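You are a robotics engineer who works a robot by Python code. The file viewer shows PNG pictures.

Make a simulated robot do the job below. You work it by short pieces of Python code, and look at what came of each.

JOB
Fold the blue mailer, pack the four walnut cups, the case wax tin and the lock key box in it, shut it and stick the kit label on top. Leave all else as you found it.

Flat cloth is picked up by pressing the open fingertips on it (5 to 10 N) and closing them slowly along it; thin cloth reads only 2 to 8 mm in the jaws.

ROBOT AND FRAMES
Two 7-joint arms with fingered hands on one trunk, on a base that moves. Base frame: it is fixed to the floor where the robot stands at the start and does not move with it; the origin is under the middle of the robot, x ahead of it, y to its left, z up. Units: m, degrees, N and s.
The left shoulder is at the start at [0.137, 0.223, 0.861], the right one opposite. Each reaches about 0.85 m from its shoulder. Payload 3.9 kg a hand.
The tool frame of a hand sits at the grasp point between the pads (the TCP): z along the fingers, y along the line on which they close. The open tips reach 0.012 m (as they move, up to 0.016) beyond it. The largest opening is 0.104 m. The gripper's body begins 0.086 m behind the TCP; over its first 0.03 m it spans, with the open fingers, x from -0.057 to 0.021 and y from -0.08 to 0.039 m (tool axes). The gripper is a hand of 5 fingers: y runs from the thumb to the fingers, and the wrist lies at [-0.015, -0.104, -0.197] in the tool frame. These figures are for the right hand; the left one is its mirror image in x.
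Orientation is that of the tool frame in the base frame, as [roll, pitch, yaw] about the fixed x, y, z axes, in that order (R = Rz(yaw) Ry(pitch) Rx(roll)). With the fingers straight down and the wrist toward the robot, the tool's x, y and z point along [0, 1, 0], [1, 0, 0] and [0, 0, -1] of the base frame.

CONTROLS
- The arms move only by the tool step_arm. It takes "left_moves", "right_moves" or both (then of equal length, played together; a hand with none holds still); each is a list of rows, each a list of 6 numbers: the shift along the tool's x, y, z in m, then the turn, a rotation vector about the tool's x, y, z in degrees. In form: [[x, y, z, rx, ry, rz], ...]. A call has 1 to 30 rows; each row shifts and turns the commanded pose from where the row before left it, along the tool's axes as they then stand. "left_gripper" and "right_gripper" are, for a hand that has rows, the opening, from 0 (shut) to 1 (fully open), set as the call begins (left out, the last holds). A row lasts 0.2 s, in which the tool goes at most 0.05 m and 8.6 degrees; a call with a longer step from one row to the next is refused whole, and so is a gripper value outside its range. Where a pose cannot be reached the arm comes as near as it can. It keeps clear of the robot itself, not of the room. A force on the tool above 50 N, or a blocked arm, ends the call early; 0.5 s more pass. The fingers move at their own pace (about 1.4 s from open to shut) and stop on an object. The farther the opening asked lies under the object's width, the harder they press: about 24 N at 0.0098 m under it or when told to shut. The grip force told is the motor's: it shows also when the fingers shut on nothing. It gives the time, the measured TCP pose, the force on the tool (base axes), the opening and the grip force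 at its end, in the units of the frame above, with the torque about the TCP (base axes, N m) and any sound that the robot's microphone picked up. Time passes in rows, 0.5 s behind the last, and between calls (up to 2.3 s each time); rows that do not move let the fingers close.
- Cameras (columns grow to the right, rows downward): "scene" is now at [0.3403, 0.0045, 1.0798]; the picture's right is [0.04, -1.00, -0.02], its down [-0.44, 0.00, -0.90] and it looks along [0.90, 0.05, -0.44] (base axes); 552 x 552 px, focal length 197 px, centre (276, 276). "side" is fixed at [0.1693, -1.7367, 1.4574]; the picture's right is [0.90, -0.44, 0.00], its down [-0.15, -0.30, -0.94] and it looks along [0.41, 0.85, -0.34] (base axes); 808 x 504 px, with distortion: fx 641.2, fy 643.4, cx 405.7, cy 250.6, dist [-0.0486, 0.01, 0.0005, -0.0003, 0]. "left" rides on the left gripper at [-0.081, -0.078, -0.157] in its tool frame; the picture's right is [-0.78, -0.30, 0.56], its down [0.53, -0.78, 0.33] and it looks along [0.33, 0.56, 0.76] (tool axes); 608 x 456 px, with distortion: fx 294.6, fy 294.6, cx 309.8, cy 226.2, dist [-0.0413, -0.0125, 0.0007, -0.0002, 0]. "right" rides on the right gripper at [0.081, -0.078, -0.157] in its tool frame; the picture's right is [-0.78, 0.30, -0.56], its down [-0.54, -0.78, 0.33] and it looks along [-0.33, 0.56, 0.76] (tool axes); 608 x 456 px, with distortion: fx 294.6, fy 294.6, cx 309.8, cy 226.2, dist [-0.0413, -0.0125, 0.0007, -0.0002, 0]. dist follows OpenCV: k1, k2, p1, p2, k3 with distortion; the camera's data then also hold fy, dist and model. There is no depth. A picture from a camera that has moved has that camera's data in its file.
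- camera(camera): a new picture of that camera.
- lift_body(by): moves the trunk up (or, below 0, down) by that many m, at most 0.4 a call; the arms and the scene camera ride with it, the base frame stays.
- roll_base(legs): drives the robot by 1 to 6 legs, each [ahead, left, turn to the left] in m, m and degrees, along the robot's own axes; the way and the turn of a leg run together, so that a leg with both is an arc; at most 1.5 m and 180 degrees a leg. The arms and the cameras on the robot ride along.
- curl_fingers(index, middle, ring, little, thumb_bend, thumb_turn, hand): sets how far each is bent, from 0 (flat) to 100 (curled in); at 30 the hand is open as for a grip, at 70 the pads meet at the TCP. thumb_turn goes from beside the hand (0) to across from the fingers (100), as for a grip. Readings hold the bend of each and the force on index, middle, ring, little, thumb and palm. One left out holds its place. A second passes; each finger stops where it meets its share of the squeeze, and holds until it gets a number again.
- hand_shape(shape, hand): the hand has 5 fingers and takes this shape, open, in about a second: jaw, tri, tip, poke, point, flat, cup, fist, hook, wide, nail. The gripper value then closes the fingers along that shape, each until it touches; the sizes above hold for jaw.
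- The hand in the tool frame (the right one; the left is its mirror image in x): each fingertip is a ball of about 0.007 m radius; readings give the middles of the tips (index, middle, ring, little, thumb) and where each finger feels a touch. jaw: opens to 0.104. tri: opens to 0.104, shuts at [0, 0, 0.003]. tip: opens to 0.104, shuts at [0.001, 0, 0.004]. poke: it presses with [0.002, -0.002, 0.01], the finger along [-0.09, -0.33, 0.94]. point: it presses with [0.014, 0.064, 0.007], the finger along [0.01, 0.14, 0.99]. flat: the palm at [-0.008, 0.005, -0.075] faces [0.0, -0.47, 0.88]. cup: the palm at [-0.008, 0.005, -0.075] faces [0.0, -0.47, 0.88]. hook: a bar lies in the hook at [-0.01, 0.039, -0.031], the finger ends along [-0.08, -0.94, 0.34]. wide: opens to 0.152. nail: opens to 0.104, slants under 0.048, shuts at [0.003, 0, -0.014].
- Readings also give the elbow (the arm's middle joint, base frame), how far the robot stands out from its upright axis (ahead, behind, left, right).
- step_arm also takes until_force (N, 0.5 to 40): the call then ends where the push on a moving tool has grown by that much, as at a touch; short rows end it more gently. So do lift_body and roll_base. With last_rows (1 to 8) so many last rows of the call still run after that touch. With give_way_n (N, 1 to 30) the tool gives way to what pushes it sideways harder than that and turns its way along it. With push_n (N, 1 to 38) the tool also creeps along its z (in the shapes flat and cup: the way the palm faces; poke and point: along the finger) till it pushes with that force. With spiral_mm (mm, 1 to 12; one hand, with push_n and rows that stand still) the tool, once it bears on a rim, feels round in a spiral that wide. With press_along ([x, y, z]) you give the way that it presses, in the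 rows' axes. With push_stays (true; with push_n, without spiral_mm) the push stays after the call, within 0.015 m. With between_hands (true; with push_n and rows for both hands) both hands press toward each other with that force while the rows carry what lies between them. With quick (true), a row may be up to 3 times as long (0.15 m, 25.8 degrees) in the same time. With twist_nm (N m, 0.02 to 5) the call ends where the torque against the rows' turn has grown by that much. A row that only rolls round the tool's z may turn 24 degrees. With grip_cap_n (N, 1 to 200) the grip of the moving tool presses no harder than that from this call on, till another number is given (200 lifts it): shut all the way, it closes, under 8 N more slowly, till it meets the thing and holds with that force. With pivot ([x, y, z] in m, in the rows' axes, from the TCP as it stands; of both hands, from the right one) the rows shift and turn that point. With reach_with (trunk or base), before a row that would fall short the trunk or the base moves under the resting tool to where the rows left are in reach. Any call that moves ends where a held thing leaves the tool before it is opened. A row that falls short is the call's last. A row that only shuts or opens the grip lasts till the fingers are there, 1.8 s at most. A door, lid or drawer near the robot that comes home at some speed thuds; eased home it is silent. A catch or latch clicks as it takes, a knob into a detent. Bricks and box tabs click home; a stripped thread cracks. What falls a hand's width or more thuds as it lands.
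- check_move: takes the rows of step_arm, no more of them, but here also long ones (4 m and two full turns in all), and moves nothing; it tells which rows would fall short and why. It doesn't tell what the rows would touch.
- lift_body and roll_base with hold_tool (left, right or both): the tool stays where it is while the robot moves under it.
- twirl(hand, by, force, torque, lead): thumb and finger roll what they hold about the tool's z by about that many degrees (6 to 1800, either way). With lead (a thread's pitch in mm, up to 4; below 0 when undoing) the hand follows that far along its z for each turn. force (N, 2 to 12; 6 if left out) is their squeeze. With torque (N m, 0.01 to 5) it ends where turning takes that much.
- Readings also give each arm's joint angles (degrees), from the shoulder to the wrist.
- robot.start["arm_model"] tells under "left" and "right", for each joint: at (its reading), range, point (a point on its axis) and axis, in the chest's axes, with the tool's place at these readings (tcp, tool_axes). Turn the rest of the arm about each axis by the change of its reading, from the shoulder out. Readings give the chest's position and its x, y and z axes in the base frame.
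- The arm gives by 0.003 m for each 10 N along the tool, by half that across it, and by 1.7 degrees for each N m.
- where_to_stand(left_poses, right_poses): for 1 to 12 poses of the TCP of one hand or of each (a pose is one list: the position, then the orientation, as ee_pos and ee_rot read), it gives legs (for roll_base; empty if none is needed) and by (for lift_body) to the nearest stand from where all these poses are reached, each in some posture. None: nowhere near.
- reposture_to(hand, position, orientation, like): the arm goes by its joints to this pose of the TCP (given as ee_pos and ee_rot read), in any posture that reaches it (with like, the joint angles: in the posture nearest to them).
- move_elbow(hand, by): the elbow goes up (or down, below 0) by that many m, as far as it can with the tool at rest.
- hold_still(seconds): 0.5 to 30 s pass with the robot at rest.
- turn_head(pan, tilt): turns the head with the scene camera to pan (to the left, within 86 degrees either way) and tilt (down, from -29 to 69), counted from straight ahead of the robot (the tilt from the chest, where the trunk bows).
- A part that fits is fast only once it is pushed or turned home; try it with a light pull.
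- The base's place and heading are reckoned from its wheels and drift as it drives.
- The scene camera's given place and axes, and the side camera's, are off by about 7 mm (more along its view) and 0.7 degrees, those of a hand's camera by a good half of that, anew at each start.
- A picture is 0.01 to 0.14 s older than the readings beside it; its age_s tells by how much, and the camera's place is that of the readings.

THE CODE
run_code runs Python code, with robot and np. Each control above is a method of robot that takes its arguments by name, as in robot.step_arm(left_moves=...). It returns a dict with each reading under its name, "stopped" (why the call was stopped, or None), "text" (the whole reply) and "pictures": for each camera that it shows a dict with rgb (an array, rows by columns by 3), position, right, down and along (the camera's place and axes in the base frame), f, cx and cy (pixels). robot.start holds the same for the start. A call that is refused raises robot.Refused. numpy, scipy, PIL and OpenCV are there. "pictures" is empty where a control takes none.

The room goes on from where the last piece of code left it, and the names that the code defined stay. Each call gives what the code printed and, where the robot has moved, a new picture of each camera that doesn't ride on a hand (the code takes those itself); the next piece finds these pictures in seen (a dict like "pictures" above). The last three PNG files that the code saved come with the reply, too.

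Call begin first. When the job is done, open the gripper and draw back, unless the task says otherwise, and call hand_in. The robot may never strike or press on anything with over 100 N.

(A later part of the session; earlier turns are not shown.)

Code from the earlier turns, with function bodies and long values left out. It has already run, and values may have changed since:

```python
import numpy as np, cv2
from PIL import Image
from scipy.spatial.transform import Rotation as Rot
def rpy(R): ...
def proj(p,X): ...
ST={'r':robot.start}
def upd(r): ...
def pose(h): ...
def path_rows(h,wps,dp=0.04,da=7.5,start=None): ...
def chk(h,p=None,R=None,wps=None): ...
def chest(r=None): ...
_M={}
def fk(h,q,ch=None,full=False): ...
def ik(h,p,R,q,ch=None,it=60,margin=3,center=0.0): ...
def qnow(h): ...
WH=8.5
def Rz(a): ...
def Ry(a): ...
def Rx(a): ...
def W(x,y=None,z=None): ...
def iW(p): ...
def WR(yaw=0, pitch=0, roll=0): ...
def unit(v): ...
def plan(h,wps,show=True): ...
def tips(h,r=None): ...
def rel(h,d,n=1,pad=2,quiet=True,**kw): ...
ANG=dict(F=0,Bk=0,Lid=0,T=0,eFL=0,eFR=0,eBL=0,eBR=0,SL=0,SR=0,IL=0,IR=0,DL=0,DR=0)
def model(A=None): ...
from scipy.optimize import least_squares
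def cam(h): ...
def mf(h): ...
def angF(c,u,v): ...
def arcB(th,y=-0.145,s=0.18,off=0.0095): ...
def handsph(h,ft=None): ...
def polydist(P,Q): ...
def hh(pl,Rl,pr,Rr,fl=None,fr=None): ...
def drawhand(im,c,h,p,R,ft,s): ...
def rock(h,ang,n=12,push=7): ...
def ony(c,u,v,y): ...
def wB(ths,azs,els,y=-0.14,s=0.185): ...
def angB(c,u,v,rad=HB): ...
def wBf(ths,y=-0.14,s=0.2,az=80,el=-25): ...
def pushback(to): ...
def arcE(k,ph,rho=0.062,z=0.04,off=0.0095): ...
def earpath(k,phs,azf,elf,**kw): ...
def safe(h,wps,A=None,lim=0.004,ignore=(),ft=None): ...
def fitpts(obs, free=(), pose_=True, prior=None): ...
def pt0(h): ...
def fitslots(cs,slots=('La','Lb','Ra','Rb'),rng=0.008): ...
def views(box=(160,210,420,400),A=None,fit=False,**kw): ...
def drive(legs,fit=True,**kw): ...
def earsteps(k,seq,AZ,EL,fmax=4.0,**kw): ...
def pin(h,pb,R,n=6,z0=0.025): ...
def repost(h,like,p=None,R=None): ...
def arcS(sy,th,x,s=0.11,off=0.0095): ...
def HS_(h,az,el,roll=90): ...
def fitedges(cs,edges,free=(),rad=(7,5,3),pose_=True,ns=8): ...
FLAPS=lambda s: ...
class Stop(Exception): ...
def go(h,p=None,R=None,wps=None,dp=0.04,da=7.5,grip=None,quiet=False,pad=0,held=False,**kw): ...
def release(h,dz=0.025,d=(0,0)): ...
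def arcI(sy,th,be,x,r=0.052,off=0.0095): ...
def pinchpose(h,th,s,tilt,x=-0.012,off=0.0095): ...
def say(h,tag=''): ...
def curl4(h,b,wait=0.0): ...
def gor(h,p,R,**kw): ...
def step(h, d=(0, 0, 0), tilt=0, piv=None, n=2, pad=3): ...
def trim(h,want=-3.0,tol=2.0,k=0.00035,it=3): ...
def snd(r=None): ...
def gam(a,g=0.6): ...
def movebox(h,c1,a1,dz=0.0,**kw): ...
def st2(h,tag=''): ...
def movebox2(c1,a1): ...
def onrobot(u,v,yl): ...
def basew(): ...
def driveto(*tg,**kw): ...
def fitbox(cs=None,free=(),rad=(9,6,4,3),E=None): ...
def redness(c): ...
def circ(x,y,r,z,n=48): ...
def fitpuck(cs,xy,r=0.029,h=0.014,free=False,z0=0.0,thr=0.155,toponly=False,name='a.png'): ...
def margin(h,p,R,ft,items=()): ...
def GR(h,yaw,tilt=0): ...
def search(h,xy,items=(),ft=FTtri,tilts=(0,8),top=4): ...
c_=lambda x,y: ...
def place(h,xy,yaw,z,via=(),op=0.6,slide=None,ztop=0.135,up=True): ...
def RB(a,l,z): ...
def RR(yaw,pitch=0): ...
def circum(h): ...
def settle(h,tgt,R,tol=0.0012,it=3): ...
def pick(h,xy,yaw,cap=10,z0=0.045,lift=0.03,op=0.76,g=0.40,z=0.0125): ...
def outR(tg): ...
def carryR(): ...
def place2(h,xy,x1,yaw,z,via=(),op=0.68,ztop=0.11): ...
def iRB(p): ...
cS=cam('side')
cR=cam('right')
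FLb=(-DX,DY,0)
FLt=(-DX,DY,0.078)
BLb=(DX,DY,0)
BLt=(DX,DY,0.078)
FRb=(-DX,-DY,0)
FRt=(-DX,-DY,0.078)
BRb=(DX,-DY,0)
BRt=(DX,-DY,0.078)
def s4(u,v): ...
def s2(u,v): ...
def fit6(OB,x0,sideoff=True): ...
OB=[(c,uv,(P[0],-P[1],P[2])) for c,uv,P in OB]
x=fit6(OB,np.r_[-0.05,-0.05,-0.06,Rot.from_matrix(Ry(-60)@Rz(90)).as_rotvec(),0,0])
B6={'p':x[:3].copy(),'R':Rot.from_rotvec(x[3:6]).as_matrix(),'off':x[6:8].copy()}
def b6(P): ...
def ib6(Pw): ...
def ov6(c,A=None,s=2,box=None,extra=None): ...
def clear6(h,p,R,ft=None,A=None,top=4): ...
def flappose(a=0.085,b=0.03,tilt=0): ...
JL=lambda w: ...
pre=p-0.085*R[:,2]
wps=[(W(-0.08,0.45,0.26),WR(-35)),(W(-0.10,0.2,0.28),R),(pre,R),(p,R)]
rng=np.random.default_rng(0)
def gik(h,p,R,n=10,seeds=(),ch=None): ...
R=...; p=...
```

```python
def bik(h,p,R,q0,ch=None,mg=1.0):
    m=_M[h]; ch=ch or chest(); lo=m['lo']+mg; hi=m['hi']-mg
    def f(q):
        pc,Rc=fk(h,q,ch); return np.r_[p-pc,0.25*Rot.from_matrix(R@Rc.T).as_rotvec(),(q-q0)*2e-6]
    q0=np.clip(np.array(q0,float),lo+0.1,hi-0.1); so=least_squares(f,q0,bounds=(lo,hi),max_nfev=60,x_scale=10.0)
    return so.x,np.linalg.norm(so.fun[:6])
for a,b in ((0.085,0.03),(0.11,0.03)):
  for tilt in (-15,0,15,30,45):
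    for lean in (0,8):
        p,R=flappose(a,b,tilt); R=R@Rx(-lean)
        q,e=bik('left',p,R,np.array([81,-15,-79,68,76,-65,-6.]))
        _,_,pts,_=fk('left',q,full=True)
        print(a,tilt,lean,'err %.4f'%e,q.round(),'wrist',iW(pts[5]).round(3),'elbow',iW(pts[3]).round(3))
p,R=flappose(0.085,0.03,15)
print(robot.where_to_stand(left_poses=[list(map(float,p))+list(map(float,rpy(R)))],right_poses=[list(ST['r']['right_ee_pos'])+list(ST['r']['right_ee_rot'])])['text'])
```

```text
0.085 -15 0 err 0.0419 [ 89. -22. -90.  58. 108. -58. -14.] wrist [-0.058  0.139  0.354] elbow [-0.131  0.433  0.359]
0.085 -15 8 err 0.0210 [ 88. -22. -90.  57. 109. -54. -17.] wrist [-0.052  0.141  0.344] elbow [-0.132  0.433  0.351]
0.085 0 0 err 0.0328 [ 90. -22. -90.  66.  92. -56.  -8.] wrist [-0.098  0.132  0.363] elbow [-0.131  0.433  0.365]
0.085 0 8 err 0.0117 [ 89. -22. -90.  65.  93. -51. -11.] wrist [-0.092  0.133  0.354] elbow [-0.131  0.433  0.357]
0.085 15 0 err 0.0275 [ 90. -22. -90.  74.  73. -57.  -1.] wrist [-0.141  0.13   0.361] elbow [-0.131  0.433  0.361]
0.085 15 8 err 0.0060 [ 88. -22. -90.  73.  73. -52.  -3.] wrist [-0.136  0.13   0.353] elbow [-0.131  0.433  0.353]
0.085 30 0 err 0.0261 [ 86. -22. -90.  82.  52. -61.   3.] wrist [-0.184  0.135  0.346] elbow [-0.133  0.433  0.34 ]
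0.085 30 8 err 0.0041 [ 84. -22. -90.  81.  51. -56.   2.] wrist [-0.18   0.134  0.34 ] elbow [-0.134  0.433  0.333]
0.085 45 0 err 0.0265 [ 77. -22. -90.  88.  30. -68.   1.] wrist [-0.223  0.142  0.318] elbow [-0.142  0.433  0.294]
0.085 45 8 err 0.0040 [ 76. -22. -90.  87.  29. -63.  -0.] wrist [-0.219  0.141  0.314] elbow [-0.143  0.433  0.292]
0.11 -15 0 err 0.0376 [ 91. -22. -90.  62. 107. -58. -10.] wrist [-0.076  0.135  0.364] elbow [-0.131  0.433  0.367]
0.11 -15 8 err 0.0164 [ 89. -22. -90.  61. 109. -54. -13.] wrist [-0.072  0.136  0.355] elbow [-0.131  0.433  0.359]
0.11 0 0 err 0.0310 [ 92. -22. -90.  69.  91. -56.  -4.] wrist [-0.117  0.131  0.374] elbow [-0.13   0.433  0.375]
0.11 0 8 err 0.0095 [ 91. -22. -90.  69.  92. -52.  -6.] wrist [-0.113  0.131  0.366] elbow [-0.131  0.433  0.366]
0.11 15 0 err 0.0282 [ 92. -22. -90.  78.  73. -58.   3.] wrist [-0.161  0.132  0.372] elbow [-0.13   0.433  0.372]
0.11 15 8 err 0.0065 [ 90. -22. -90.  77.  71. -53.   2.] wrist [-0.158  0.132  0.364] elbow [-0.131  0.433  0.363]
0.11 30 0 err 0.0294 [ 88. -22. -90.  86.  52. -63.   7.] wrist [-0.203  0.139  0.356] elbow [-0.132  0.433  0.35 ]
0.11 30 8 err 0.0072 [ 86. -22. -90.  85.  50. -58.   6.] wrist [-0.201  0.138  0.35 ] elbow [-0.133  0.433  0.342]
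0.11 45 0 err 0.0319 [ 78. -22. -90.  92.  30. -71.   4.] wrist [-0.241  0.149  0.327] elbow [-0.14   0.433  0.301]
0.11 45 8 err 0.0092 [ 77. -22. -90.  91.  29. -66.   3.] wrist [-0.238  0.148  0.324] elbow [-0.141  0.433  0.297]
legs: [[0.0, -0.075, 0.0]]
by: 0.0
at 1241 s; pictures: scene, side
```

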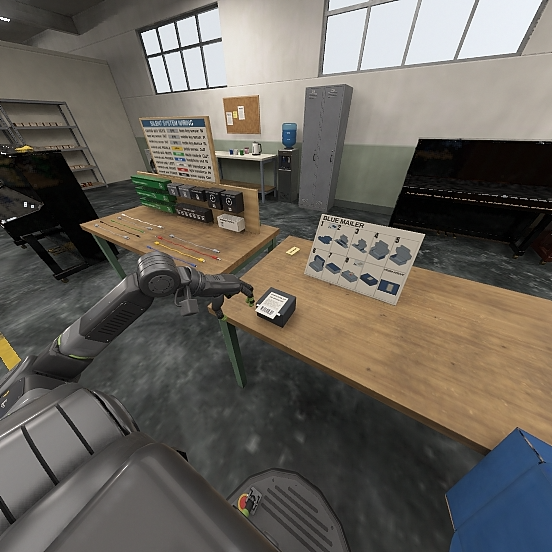

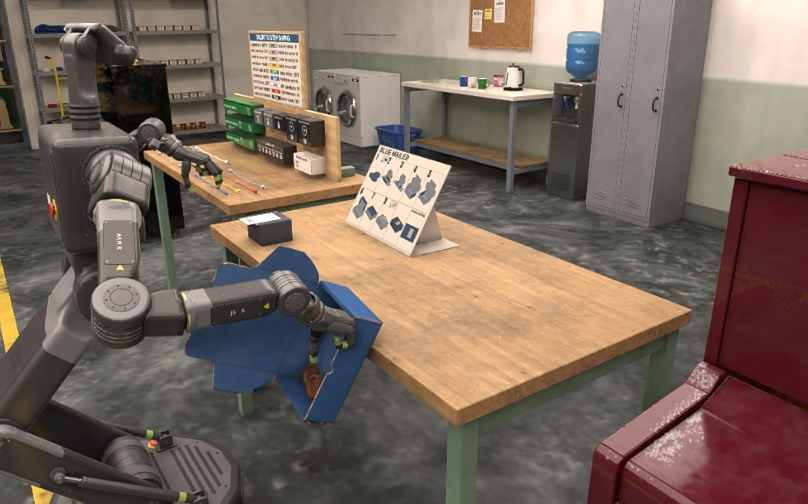

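```python
for tilt,lean in ((15,16),(20,18),(20,22)):
    p,R0=flappose(0.085,0.033,tilt); R=R0@Rx(-lean); Rp=R0@Rx(-lean-6)
    pre=p-0.075*R0[:,2]-0.008*R0[:,1]
    print('---',tilt,lean,iW(p).round(3),iW(pre).round(3))
    for pp,RR_ in ((pre,Rp),(p,R)):
        q,e=bik('left',pp,RR_,np.array([81,-10,-79,68,76,-65,-6.])); print('err %.4f'%e,q.round())
    for w in (0.06,0.003): print(w,clear6('left',p,R,JL(w),top=5),hh(p,R,*pose('right'),fl=JL(w)))
    print('pre',clear6('left',pre,Rp,JL(0.06),top=2))
    wps=[(W(-0.05,0.48,0.24),WR(-35,10)),(W(-0.10,0.22,0.27),Rp),(pre,Rp),(p,R)]
    chk('left',wps=wps)
```

```text
--- 15 16 [-0.113  0.014  0.163] [-0.132  0.014  0.236]
err 0.0000 [ 86. -17. -80.  83.  70. -50.  -3.]
err 0.0000 [ 81. -19. -85.  76.  67. -50.  -7.]
0.06 [('DR-index', 11), ('DR-palm', 17), ('DR-indextip', 22), ('DR-little', 25), ('DR-thumbtip', 26)] (41, 'index', 'camera')
0.003 [('DR-thumbtip', -2), ('DR-middletip', 0), ('DR-index', 0), ('DR-ring', 0), ('DR-indextip', 0)] (57, 'index', 'camera')
pre [('DR-indextip', 30), ('DR-thumbtip', 33)]
every row is in reach
left fingertips at the last pose, as now bent (base frame): [[0.507, -0.448, 0.945], [0.524, -0.448, 0.949], [0.525, -0.394, 1.004], [0.535, -0.392, 1.013], [0.517, -0.37, 0.937]]
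--- 20 18 [-0.113  0.014  0.163] [-0.138  0.015  0.234]
err 0.0000 [ 84. -16. -80.  87.  62. -49.  -2.]
err 0.0000 [ 81. -17. -87.  80.  62. -46.  -4.]
0.06 [('DR-index', 7), ('DR-palm', 14), ('DR-indextip', 22), ('DR-middle', 23), ('DR-thumbtip', 25)] (41, 'index', 'camera')
0.003 [('DR-thumbtip', -2), ('DR-index', -1), ('DR-ring', -1), ('DR-middletip', 0), ('DR-indextip', 0)] (57, 'index', 'camera')
pre [('DR-indextip', 28), ('DR-thumbtip', 32)]
every row is in reach
left fingertips at the last pose, as now bent (base frame): [[0.506, -0.448, 0.945], [0.523, -0.448, 0.951], [0.52, -0.392, 1.005], [0.53, -0.39, 1.014], [0.518, -0.37, 0.936]]
--- 20 22 [-0.113  0.014  0.163] [-0.138  0.015  0.234]
err 0.0000 [ 81. -14. -79.  89.  61. -46.  -4.]
err 0.0000 [ 75. -16. -83.  81.  58. -47.  -9.]
0.06 [('DR-index', 3), ('DR-palm', 13), ('DR-indextip', 20), ('DR-middle', 20), ('DR-thumbtip', 24)] (41, 'indextip', 'camera')
0.003 [('DR-index', -5), ('DR-ring', -3), ('DR-thumbtip', -2), ('DR-ringtip', -2), ('DR-indextip', -1)] (60, 'index', 'camera')
pre [('DR-indextip', 29), ('DR-thumbtip', 30)]
every row is in reach
left fingertips at the last pose, as now bent (base frame): [[0.505, -0.448, 0.948], [0.522, -0.448, 0.954], [0.521, -0.389, 1.004], [0.53, -0.386, 1.013], [0.519, -0.371, 0.934]]
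at 1241 s; pictures: scene, side
```

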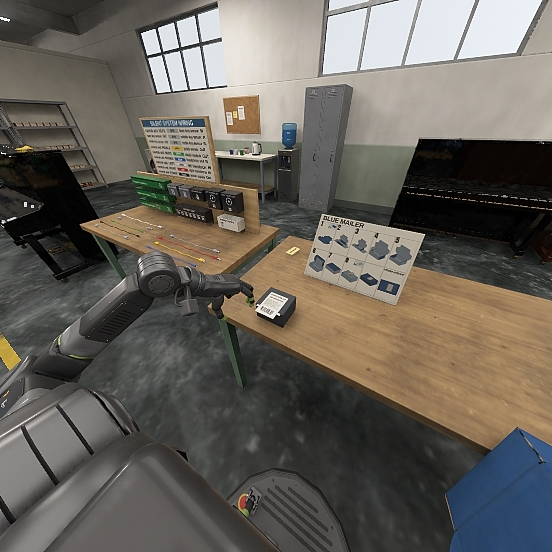

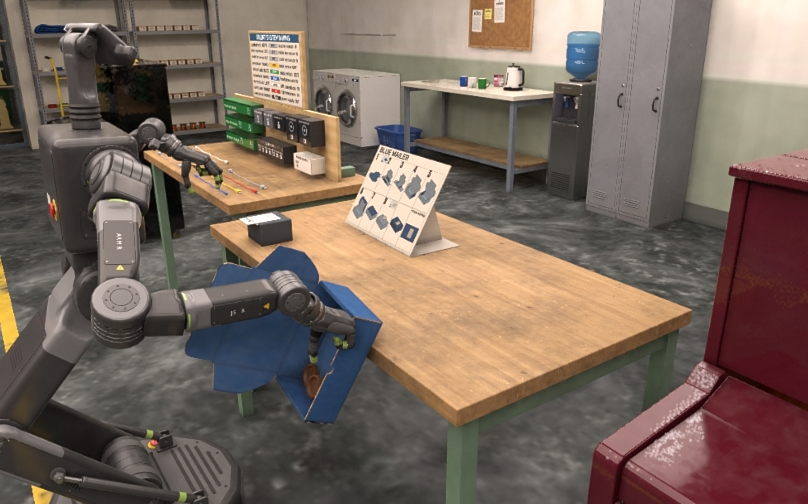

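```python
def rs(tag=''): 
    r=ST['r']; print(tag,'t',r['t'],'R',iW(pose('right')[0]).round(4),mf('right'),r['right_finger forces'],'L',iW(pose('left')[0]).round(4),mf('left'),r['left_finger forces'],snd())
p,R0=flappose(0.085,0.033,15); R=R0@Rx(-16); Rp=R0@Rx(-22)
upd(robot.hand_shape(shape='jaw',hand='left')); rs('shape')
wps=[(W(-0.05,0.48,0.24),WR(-35,10)),(W(-0.11,0.22,0.27),Rp),(W(-0.135,0.075,0.27),Rp)]
t=robot.check_move(left_moves=path_rows('left',wps,0.15,25))['text'].split('\n')[0]; print(t)
assert 'every' in t
go('left',wps=wps,dp=0.025,da=5,grip=0.6,quiet=True,grip_cap_n=200); rs('above')
cS=cam('side'); cR=cam('right'); cL=cam('left'); print(qnow('left'))
Image.fromarray(ov6(cS,s=4,box=(130,180,450,464))).save('a.png'); Image.fromarray(ov6(cL)).save('b.png'); Image.fromarray(ov6(cR,s=1.5)).save('c.png')
```

```text
shape t 1241.9 R [-0.088  -0.1248 -0.0017] [ 0.04 -0.41 -1.6 ] [0.0, 5.2, 3.9, 0.0, 0.1, 1.3] L [-0.0874  0.6819  0.2009] [ 0.59 -0.09 -0.6 ] [0.1, 0.1, 0.1, 0.0, 0.0, 0.0] ['stops so far: 1, the hardest at 54 N']
every row is in reach
above t 1249.5 R [-0.0871 -0.1254 -0.0042] [-3.52  0.83 -0.6 ] [0.0, 4.9, 3.8, 0.0, 0.1, 1.0] L [-0.1354  0.0778  0.2706] [-0.95 -0.26  0.1 ] [0.0, 0.1, 0.0, 0.0, 0.0, 0.0] ['stops so far: 1, the hardest at 54 N']
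[ 81.9  -8.5 -70.   97.   66.6 -61.8  -2. ]
at 1249 s; pictures: scene, side, a.png, b.png, c.png
```

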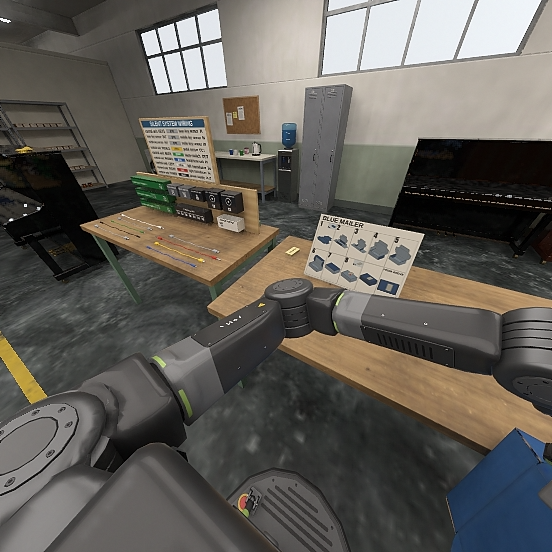

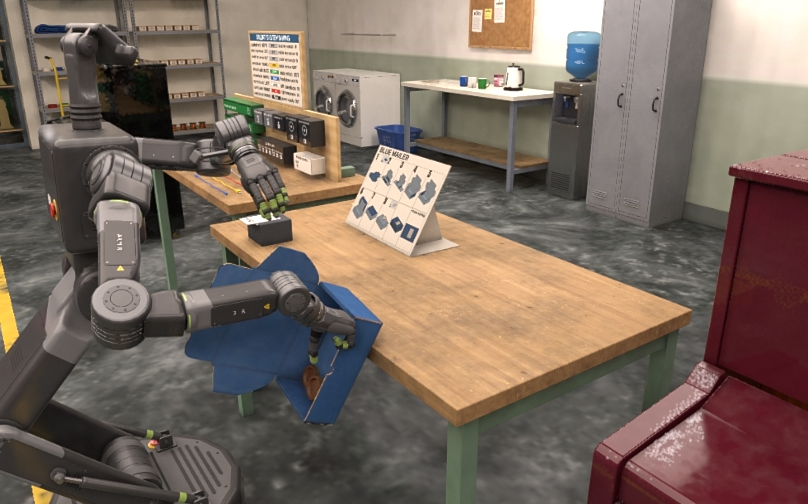

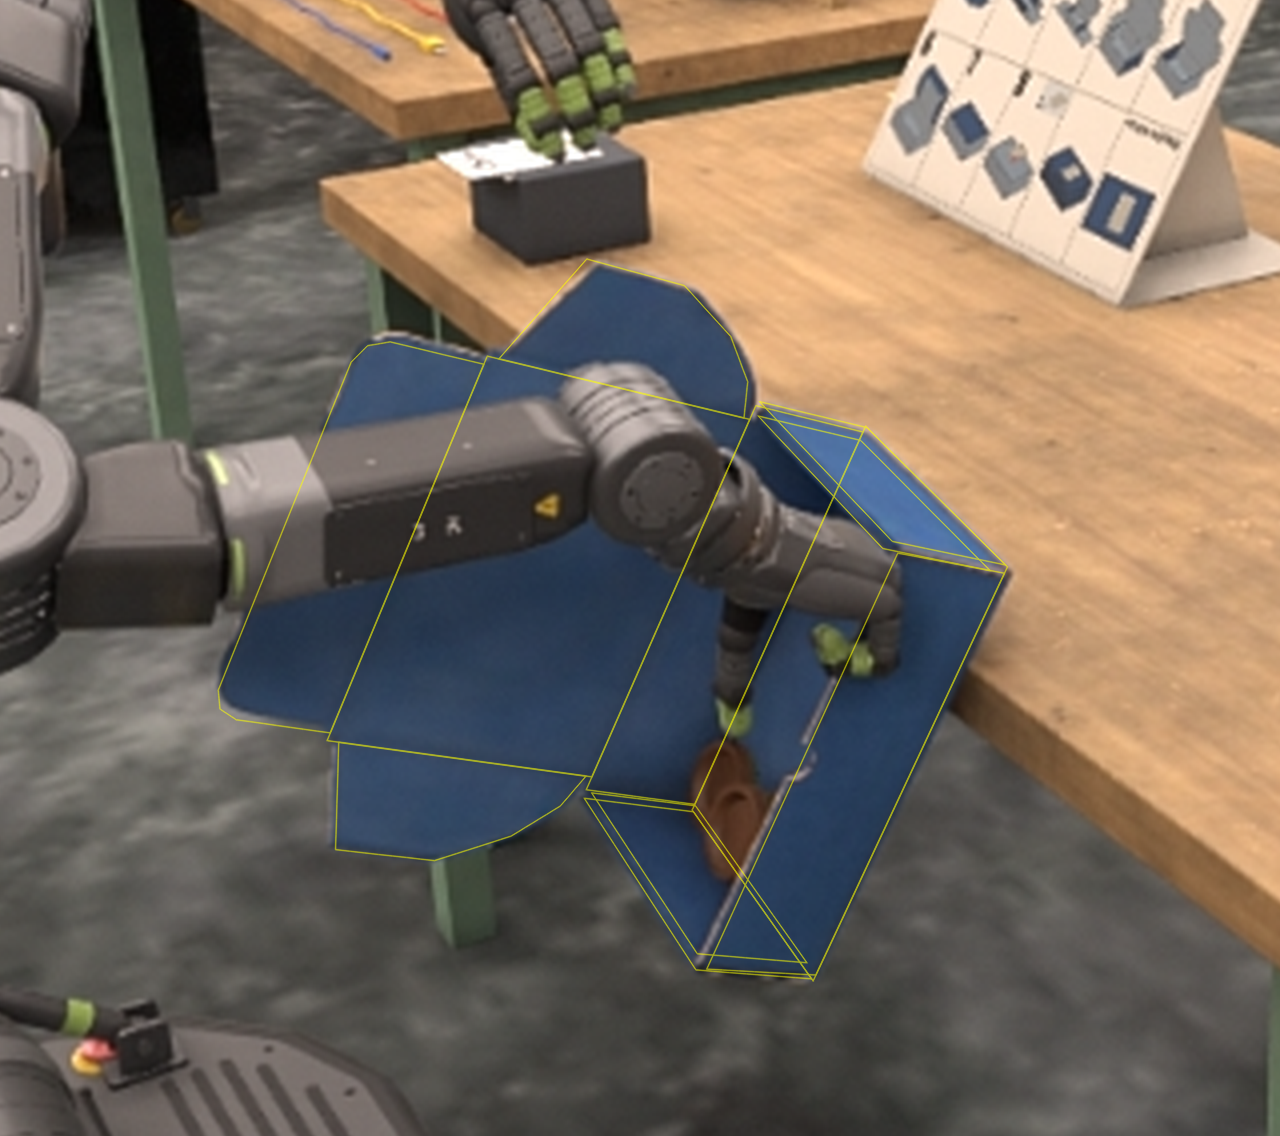

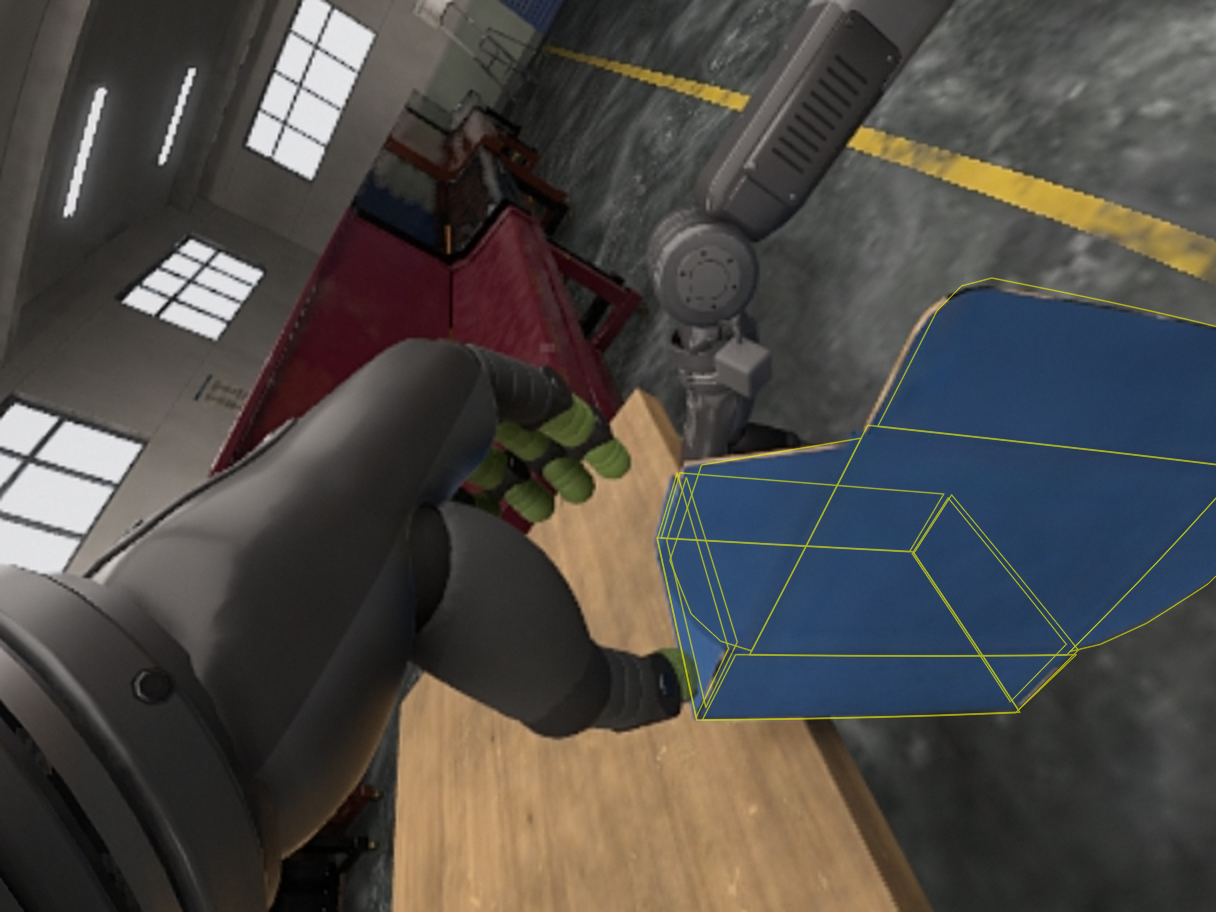

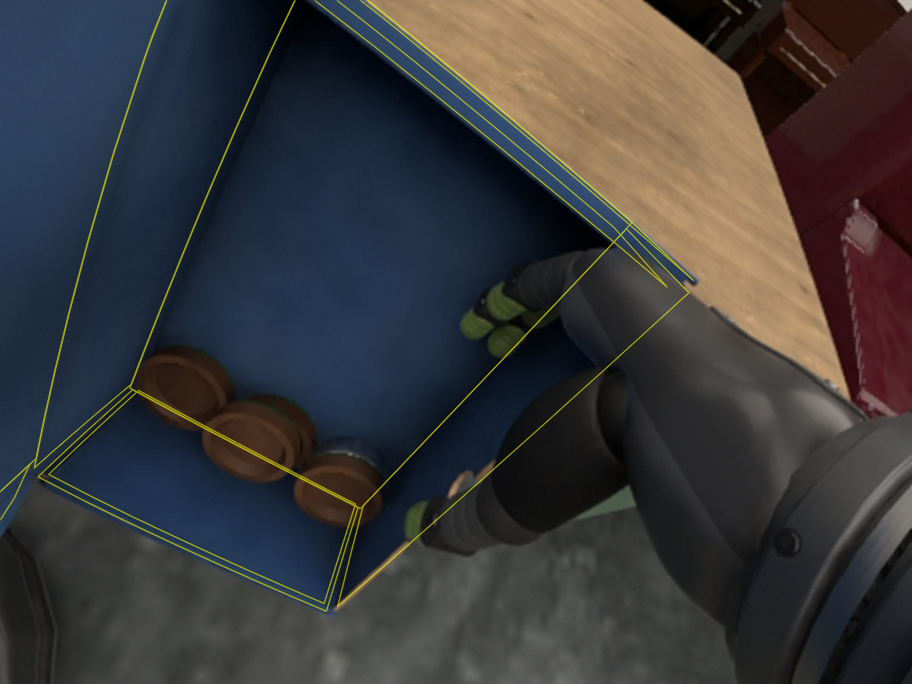

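```python
def tri2(obs,x0):
    def f(x): return np.concatenate([(proj(c,W(x))[0]+(B6['off'] if c['rgb'].shape[1]==808 else 0)-uv)*(2 if c['rgb'].shape[1]==808 else 1) for c,uv in obs])
    so=least_squares(f,x0,x_scale=0.01); return so.x.round(4),so.fun.round(1)
s4b=lambda u,v:(130+u/4-0.5,180+v/4-0.5)
M=model()
print(b6(M['DR'][4]).round(4),tri2([(cS,s4b(598,262)),(cL,s2(685,463))],b6(M['DR'][4])))
print(b6(M['Lid'][2]).round(4),tri2([(cS,s4b(497,355)),(cL,s2(862,434))],b6(M['Lid'][2])))
print(b6(BRb).round(4),tri2([(cS,s4b(868,430)),(cL,s2(698,718))],b6(BRb)))
Image.fromarray(cL['rgb']).crop((290,130,560,380)).resize((1080,1000),Image.LANCZOS).save('a.png')
```

```text
[-0.1461  0.0099  0.217 ] (array([-0.1412,  0.0023,  0.218 ]), array([ 1.4, -1.3,  1.5, -0.5]))
[-0.2025  0.0216  0.1695] (array([-0.1976,  0.0218,  0.1687]), array([-0.6,  0.3, -0.4,  0.2]))
[0.0257 0.0135 0.0758] (array([0.0246, 0.0115, 0.0745]), array([-0.1,  0.1, -0.1,  0. ]))
at 1249 s; pictures: a.png
```

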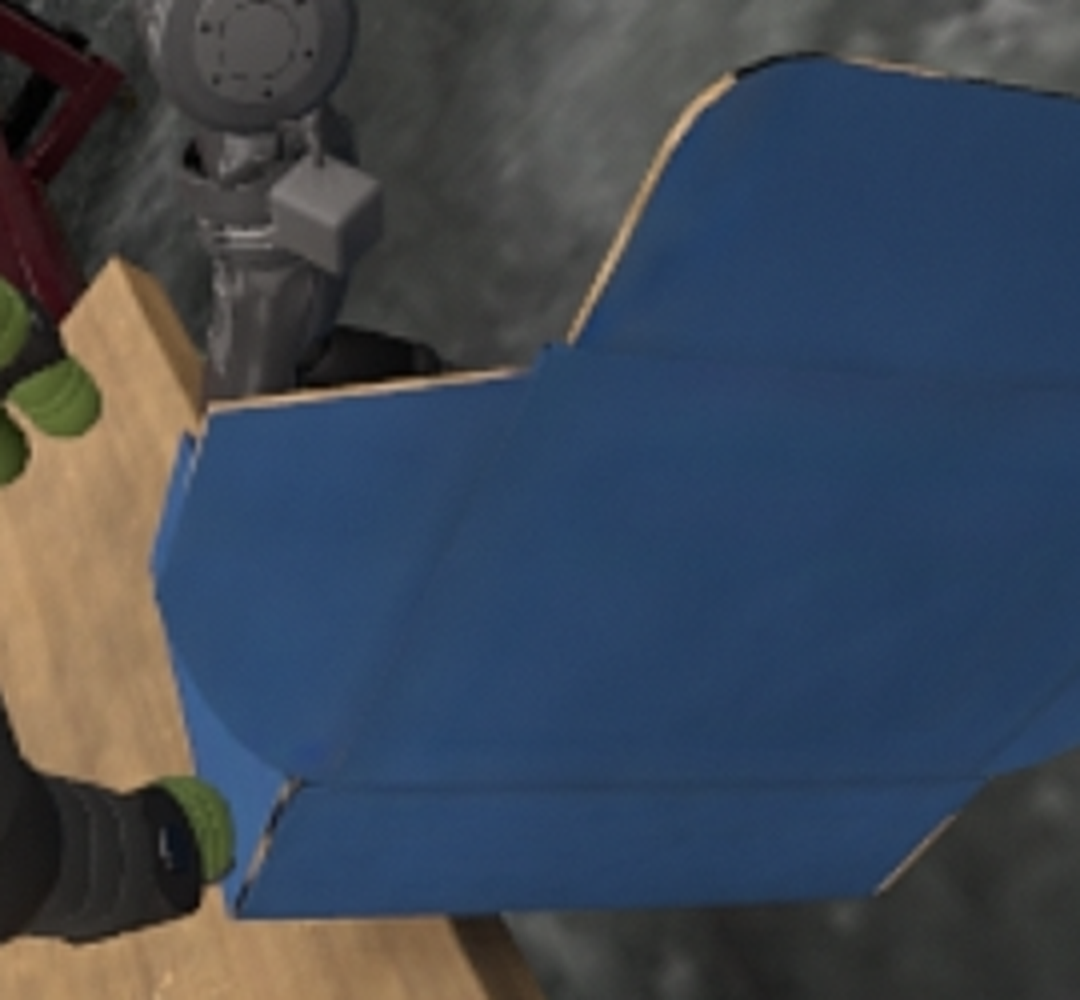

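```python
ANG['DR']=5
p,R0=flappose(0.083,0.032,15); R0=flappose(0.083,0.032,15)[1]; ANG['DR']=2; R0=flappose(0.083,0.032,15)[1]; ANG['DR']=5
R=R0@Rx(-16); Rp=R0@Rx(-22); pre=p-0.075*R0[:,2]-0.006*R0[:,1]
print(iW(p),iW(pre))
wps=[(pre+[0,0,0.022],Rp),(pre,Rp),(p,R)]
t=robot.check_move(left_moves=path_rows('left',wps,0.15,25))['text'].split('\n')[0]; print(t); assert 'every' in t
for s in np.linspace(0,1,5): print(clear6('left',pre+(p-pre)*s,R0@Rx(-22+6*s),top=2))
go('left',wps=wps[:2],dp=0.015,da=4,quiet=True); rs('pre')
r=go('left',p,R,dp=0.008,da=2,until_force=2,quiet=True); rs('down'); print(r['stopped'],qnow('left'))
if not r['stopped'] and max(r['left_finger forces'])<0.8:
    r=upd(robot.step_arm(left_moves=[[0.0]*6]*8,left_gripper=0.0,grip_cap_n=200)); rs('pinch'); print(r['left_grip_width'],r['left_finger_force'],r['left_touch'] if 'left_touch' in r else '')
cS=cam('side'); cR=cam('right'); cL=cam('left')
Image.fromarray(ov6(cS,s=4,box=(130,180,450,464))).save('a.png'); Image.fromarray(ov6(cL)).save('b.png'); Image.fromarray(ov6(cR,s=1.5)).save('c.png')
```

```text
[-0.1116  0.0127  0.1611] [-0.1313  0.0106  0.2337]
every row is in reach
[('DR-indextip', 29), ('DR-thumbtip', 33)]
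[('DR-indextip', 23), ('DR-index', 24)]
[('DR-index', 18), ('DR-indextip', 18)]
[('DR-index', 12), ('DR-indextip', 20)]
[('DR-index', 9), ('DR-palm', 16)]
pre t 1251.3 R [-0.0869 -0.1255 -0.0042] [-2.74  0.61 -0.2 ] [0.0, 5.5, 4.5, 0.0, 0.0, 1.3] L [-0.1325  0.0092  0.2322] [ 0.04 -0.41 -0.3 ] [0.0, 0.0, 0.0, 0.0, 0.0, 0.0] ['stops so far: 1, the hardest at 54 N']
down t 1254.7 R [-0.0869 -0.1254 -0.0039] [-1.92 -0.02 -0.2 ] [0.0, 5.2, 3.9, 0.1, 0.0, 1.1] L [-0.1101  0.0121  0.1636] [-0.23  1.15 -0.3 ] [0.0, 0.1, 0.0, 0.0, 0.1, 0.0] ['stops so far: 1, the hardest at 54 N']
None [ 88.6 -18.6 -92.5  76.   73.9 -42.1  -3.3]
pinch t 1259.0 R [-0.087  -0.1256 -0.0042] [-2.59 -0.24 -0.53] [0.0, 5.0, 4.2, 0.0, 0.0, 1.1] L [-0.1119  0.0119  0.163 ] [0.06 0.5  0.16] [16.3, 4.4, 0.9, 0.8, 23.1, 0.1] ['stops so far: 1, the hardest at 54 N']
0.0001 23.9 [[-0.0062, -0.0016, 0.0034], [0.0114, -0.0012, 0.0021], [0.0273, 0.0003, -0.0017], [0.0387, 0.0016, -0.0096], [0.0004, -0.0039, 0.0025]]
at 1259 s; pictures: scene, side, a.png, b.png, c.png
```

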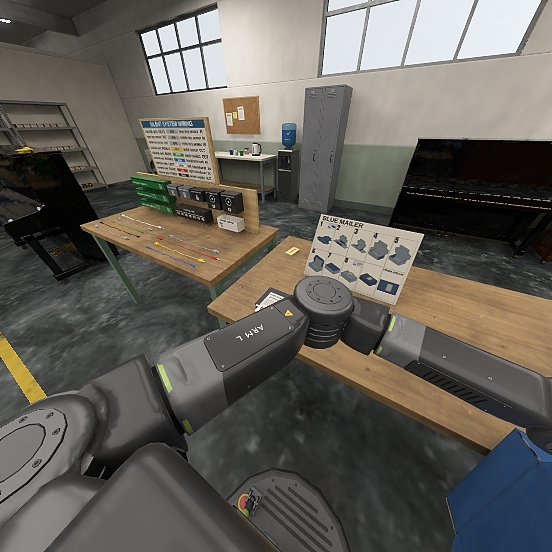

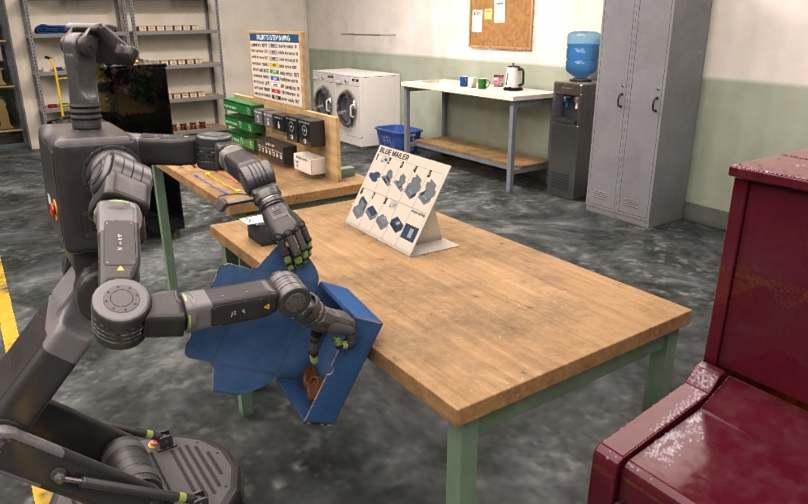

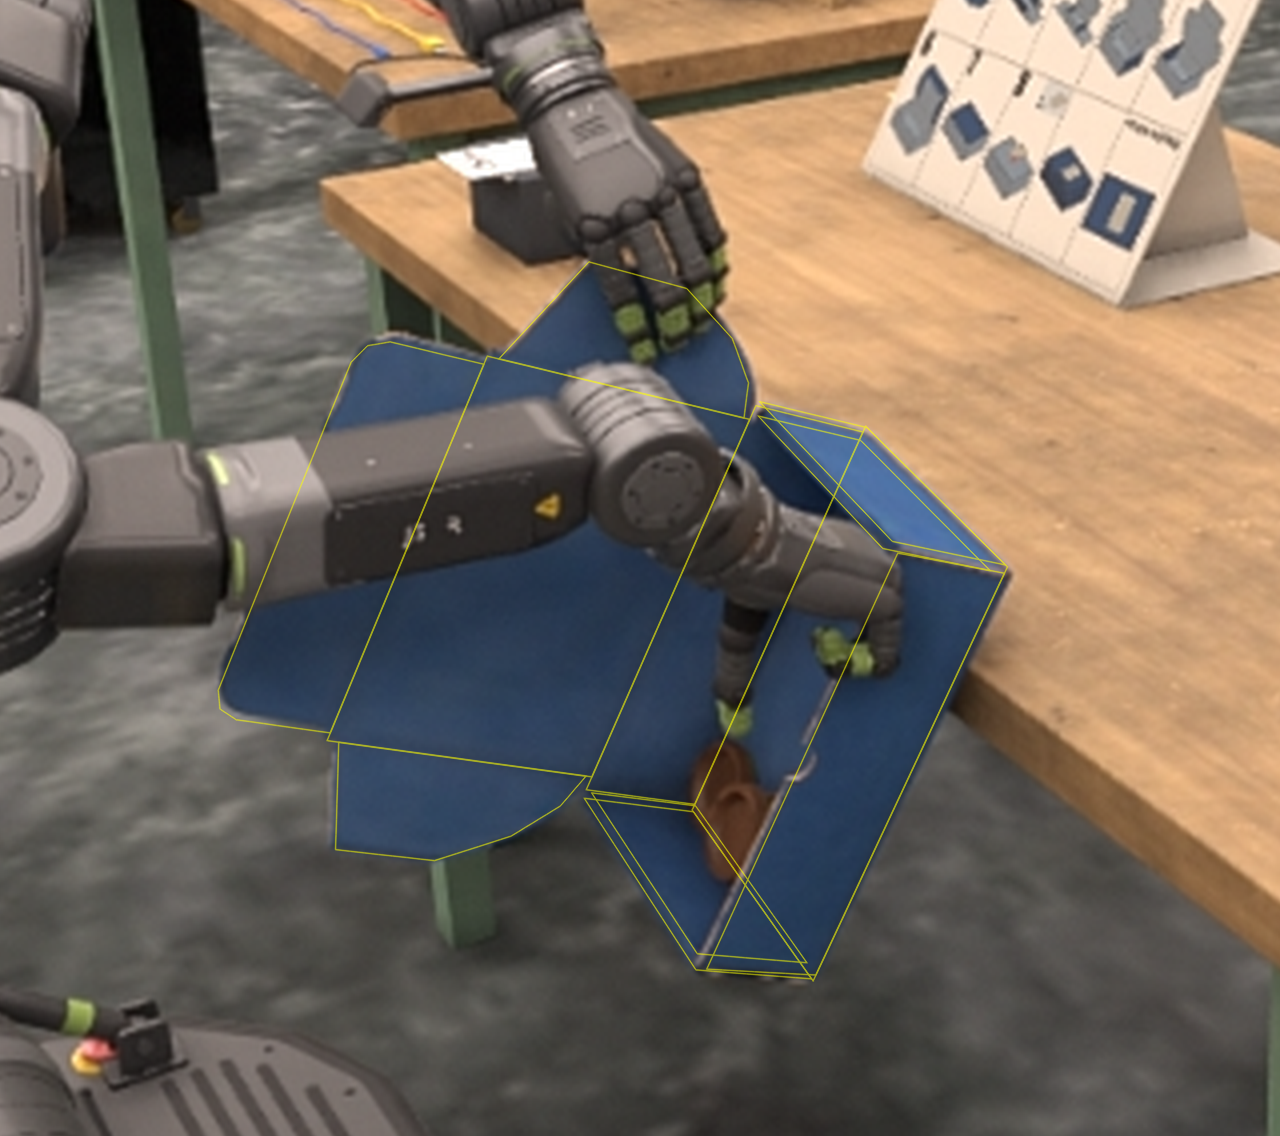

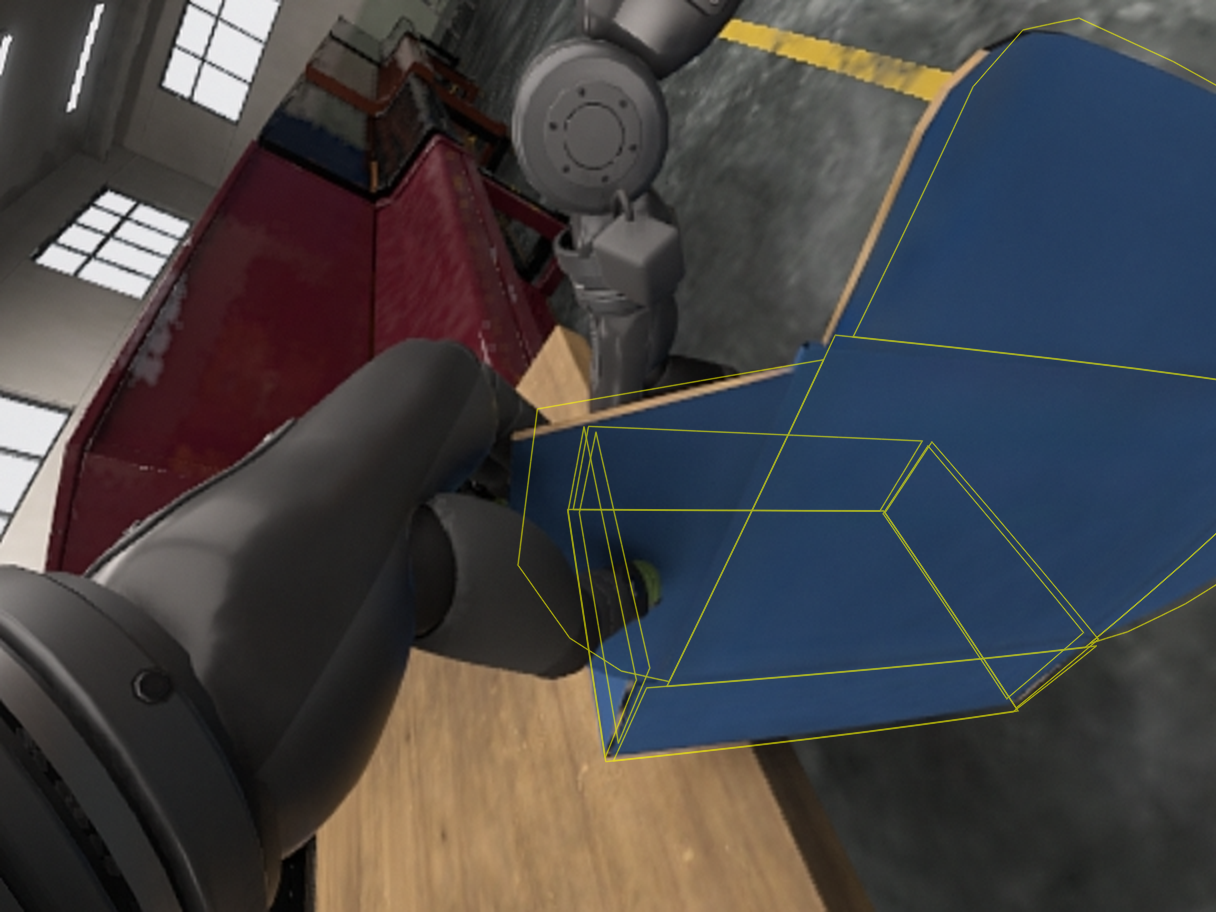

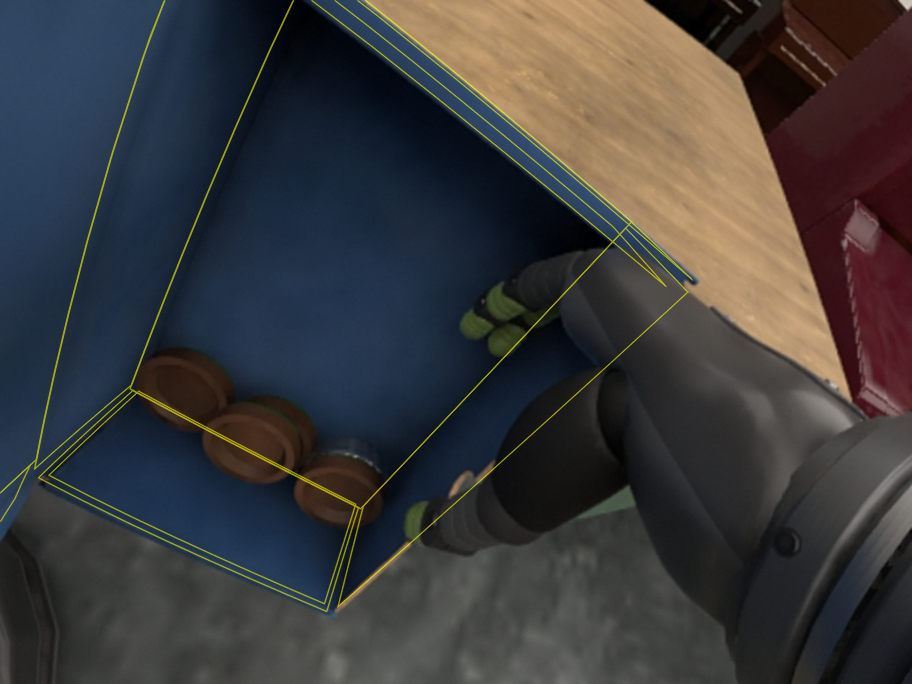

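```python
nz=B6['R'][:,2].copy(); print(nz)
p,R=pose('right')
wps=[(p+Rz(WH)@(0.10*nz),R),(W(-0.19,-0.30,0.10),R)]
print(robot.check_move(right_moves=path_rows('right',wps,0.15,25))['text'].split('\n')[0])
for d in (0.006,0.006,0.008):
    r=rel('right',d*nz,n=3,pad=2); rs('out'); print(r['stopped'])
    if r['stopped'] or r['left_finger forces'][4]<10: break
def look6(box=(130,180,450,464)):
    global cS,cR,cL
    cS=cam('side'); cR=cam('right'); cL=cam('left')
    Image.fromarray(ov6(cS,s=3.5,box=box)).save('a.png'); Image.fromarray(np.hstack([ov6(cL,s=1.25),ov6(cR,s=1.25)])).save('b.png')
look6()
```

```text
[-0.9047  0.0128  0.4258]
every row is in reach
out t 1260.1 R [-0.0915 -0.124  -0.0006] [-0.62 -0.47 -1.89] [0.0, 3.6, 3.9, 0.0, 0.1, 0.4] L [-0.1085  0.0128  0.1624] [-0.98  0.79  0.39] [16.0, 4.7, 1.2, 0.7, 23.0, 0.0] ['stops so far: 1, the hardest at 54 N']
None
out t 1261.2 R [-0.097  -0.1251 -0.0001] [-0.71 -1.47 -1.91] [0.0, 3.5, 4.2, 0.0, 0.0, 0.4] L [-0.1086  0.0128  0.1621] [-0.1   1.36 -0.02] [15.1, 4.5, 1.5, 0.2, 22.5, 0.0] ['stops so far: 1, the hardest at 54 N']
None
out t 1262.5 R [-0.1048 -0.1248  0.0044] [ 0.34 -1.54 -2.24] [0.1, 3.5, 4.6, 0.0, 0.0, 0.3] L [-0.1086  0.0128  0.1621] [-0.6   1.18 -0.05] [14.2, 4.9, 1.8, 0.2, 22.2, 0.1] ['stops so far: 1, the hardest at 54 N']
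None
at 1263 s; pictures: scene, side, a.png, b.png
```

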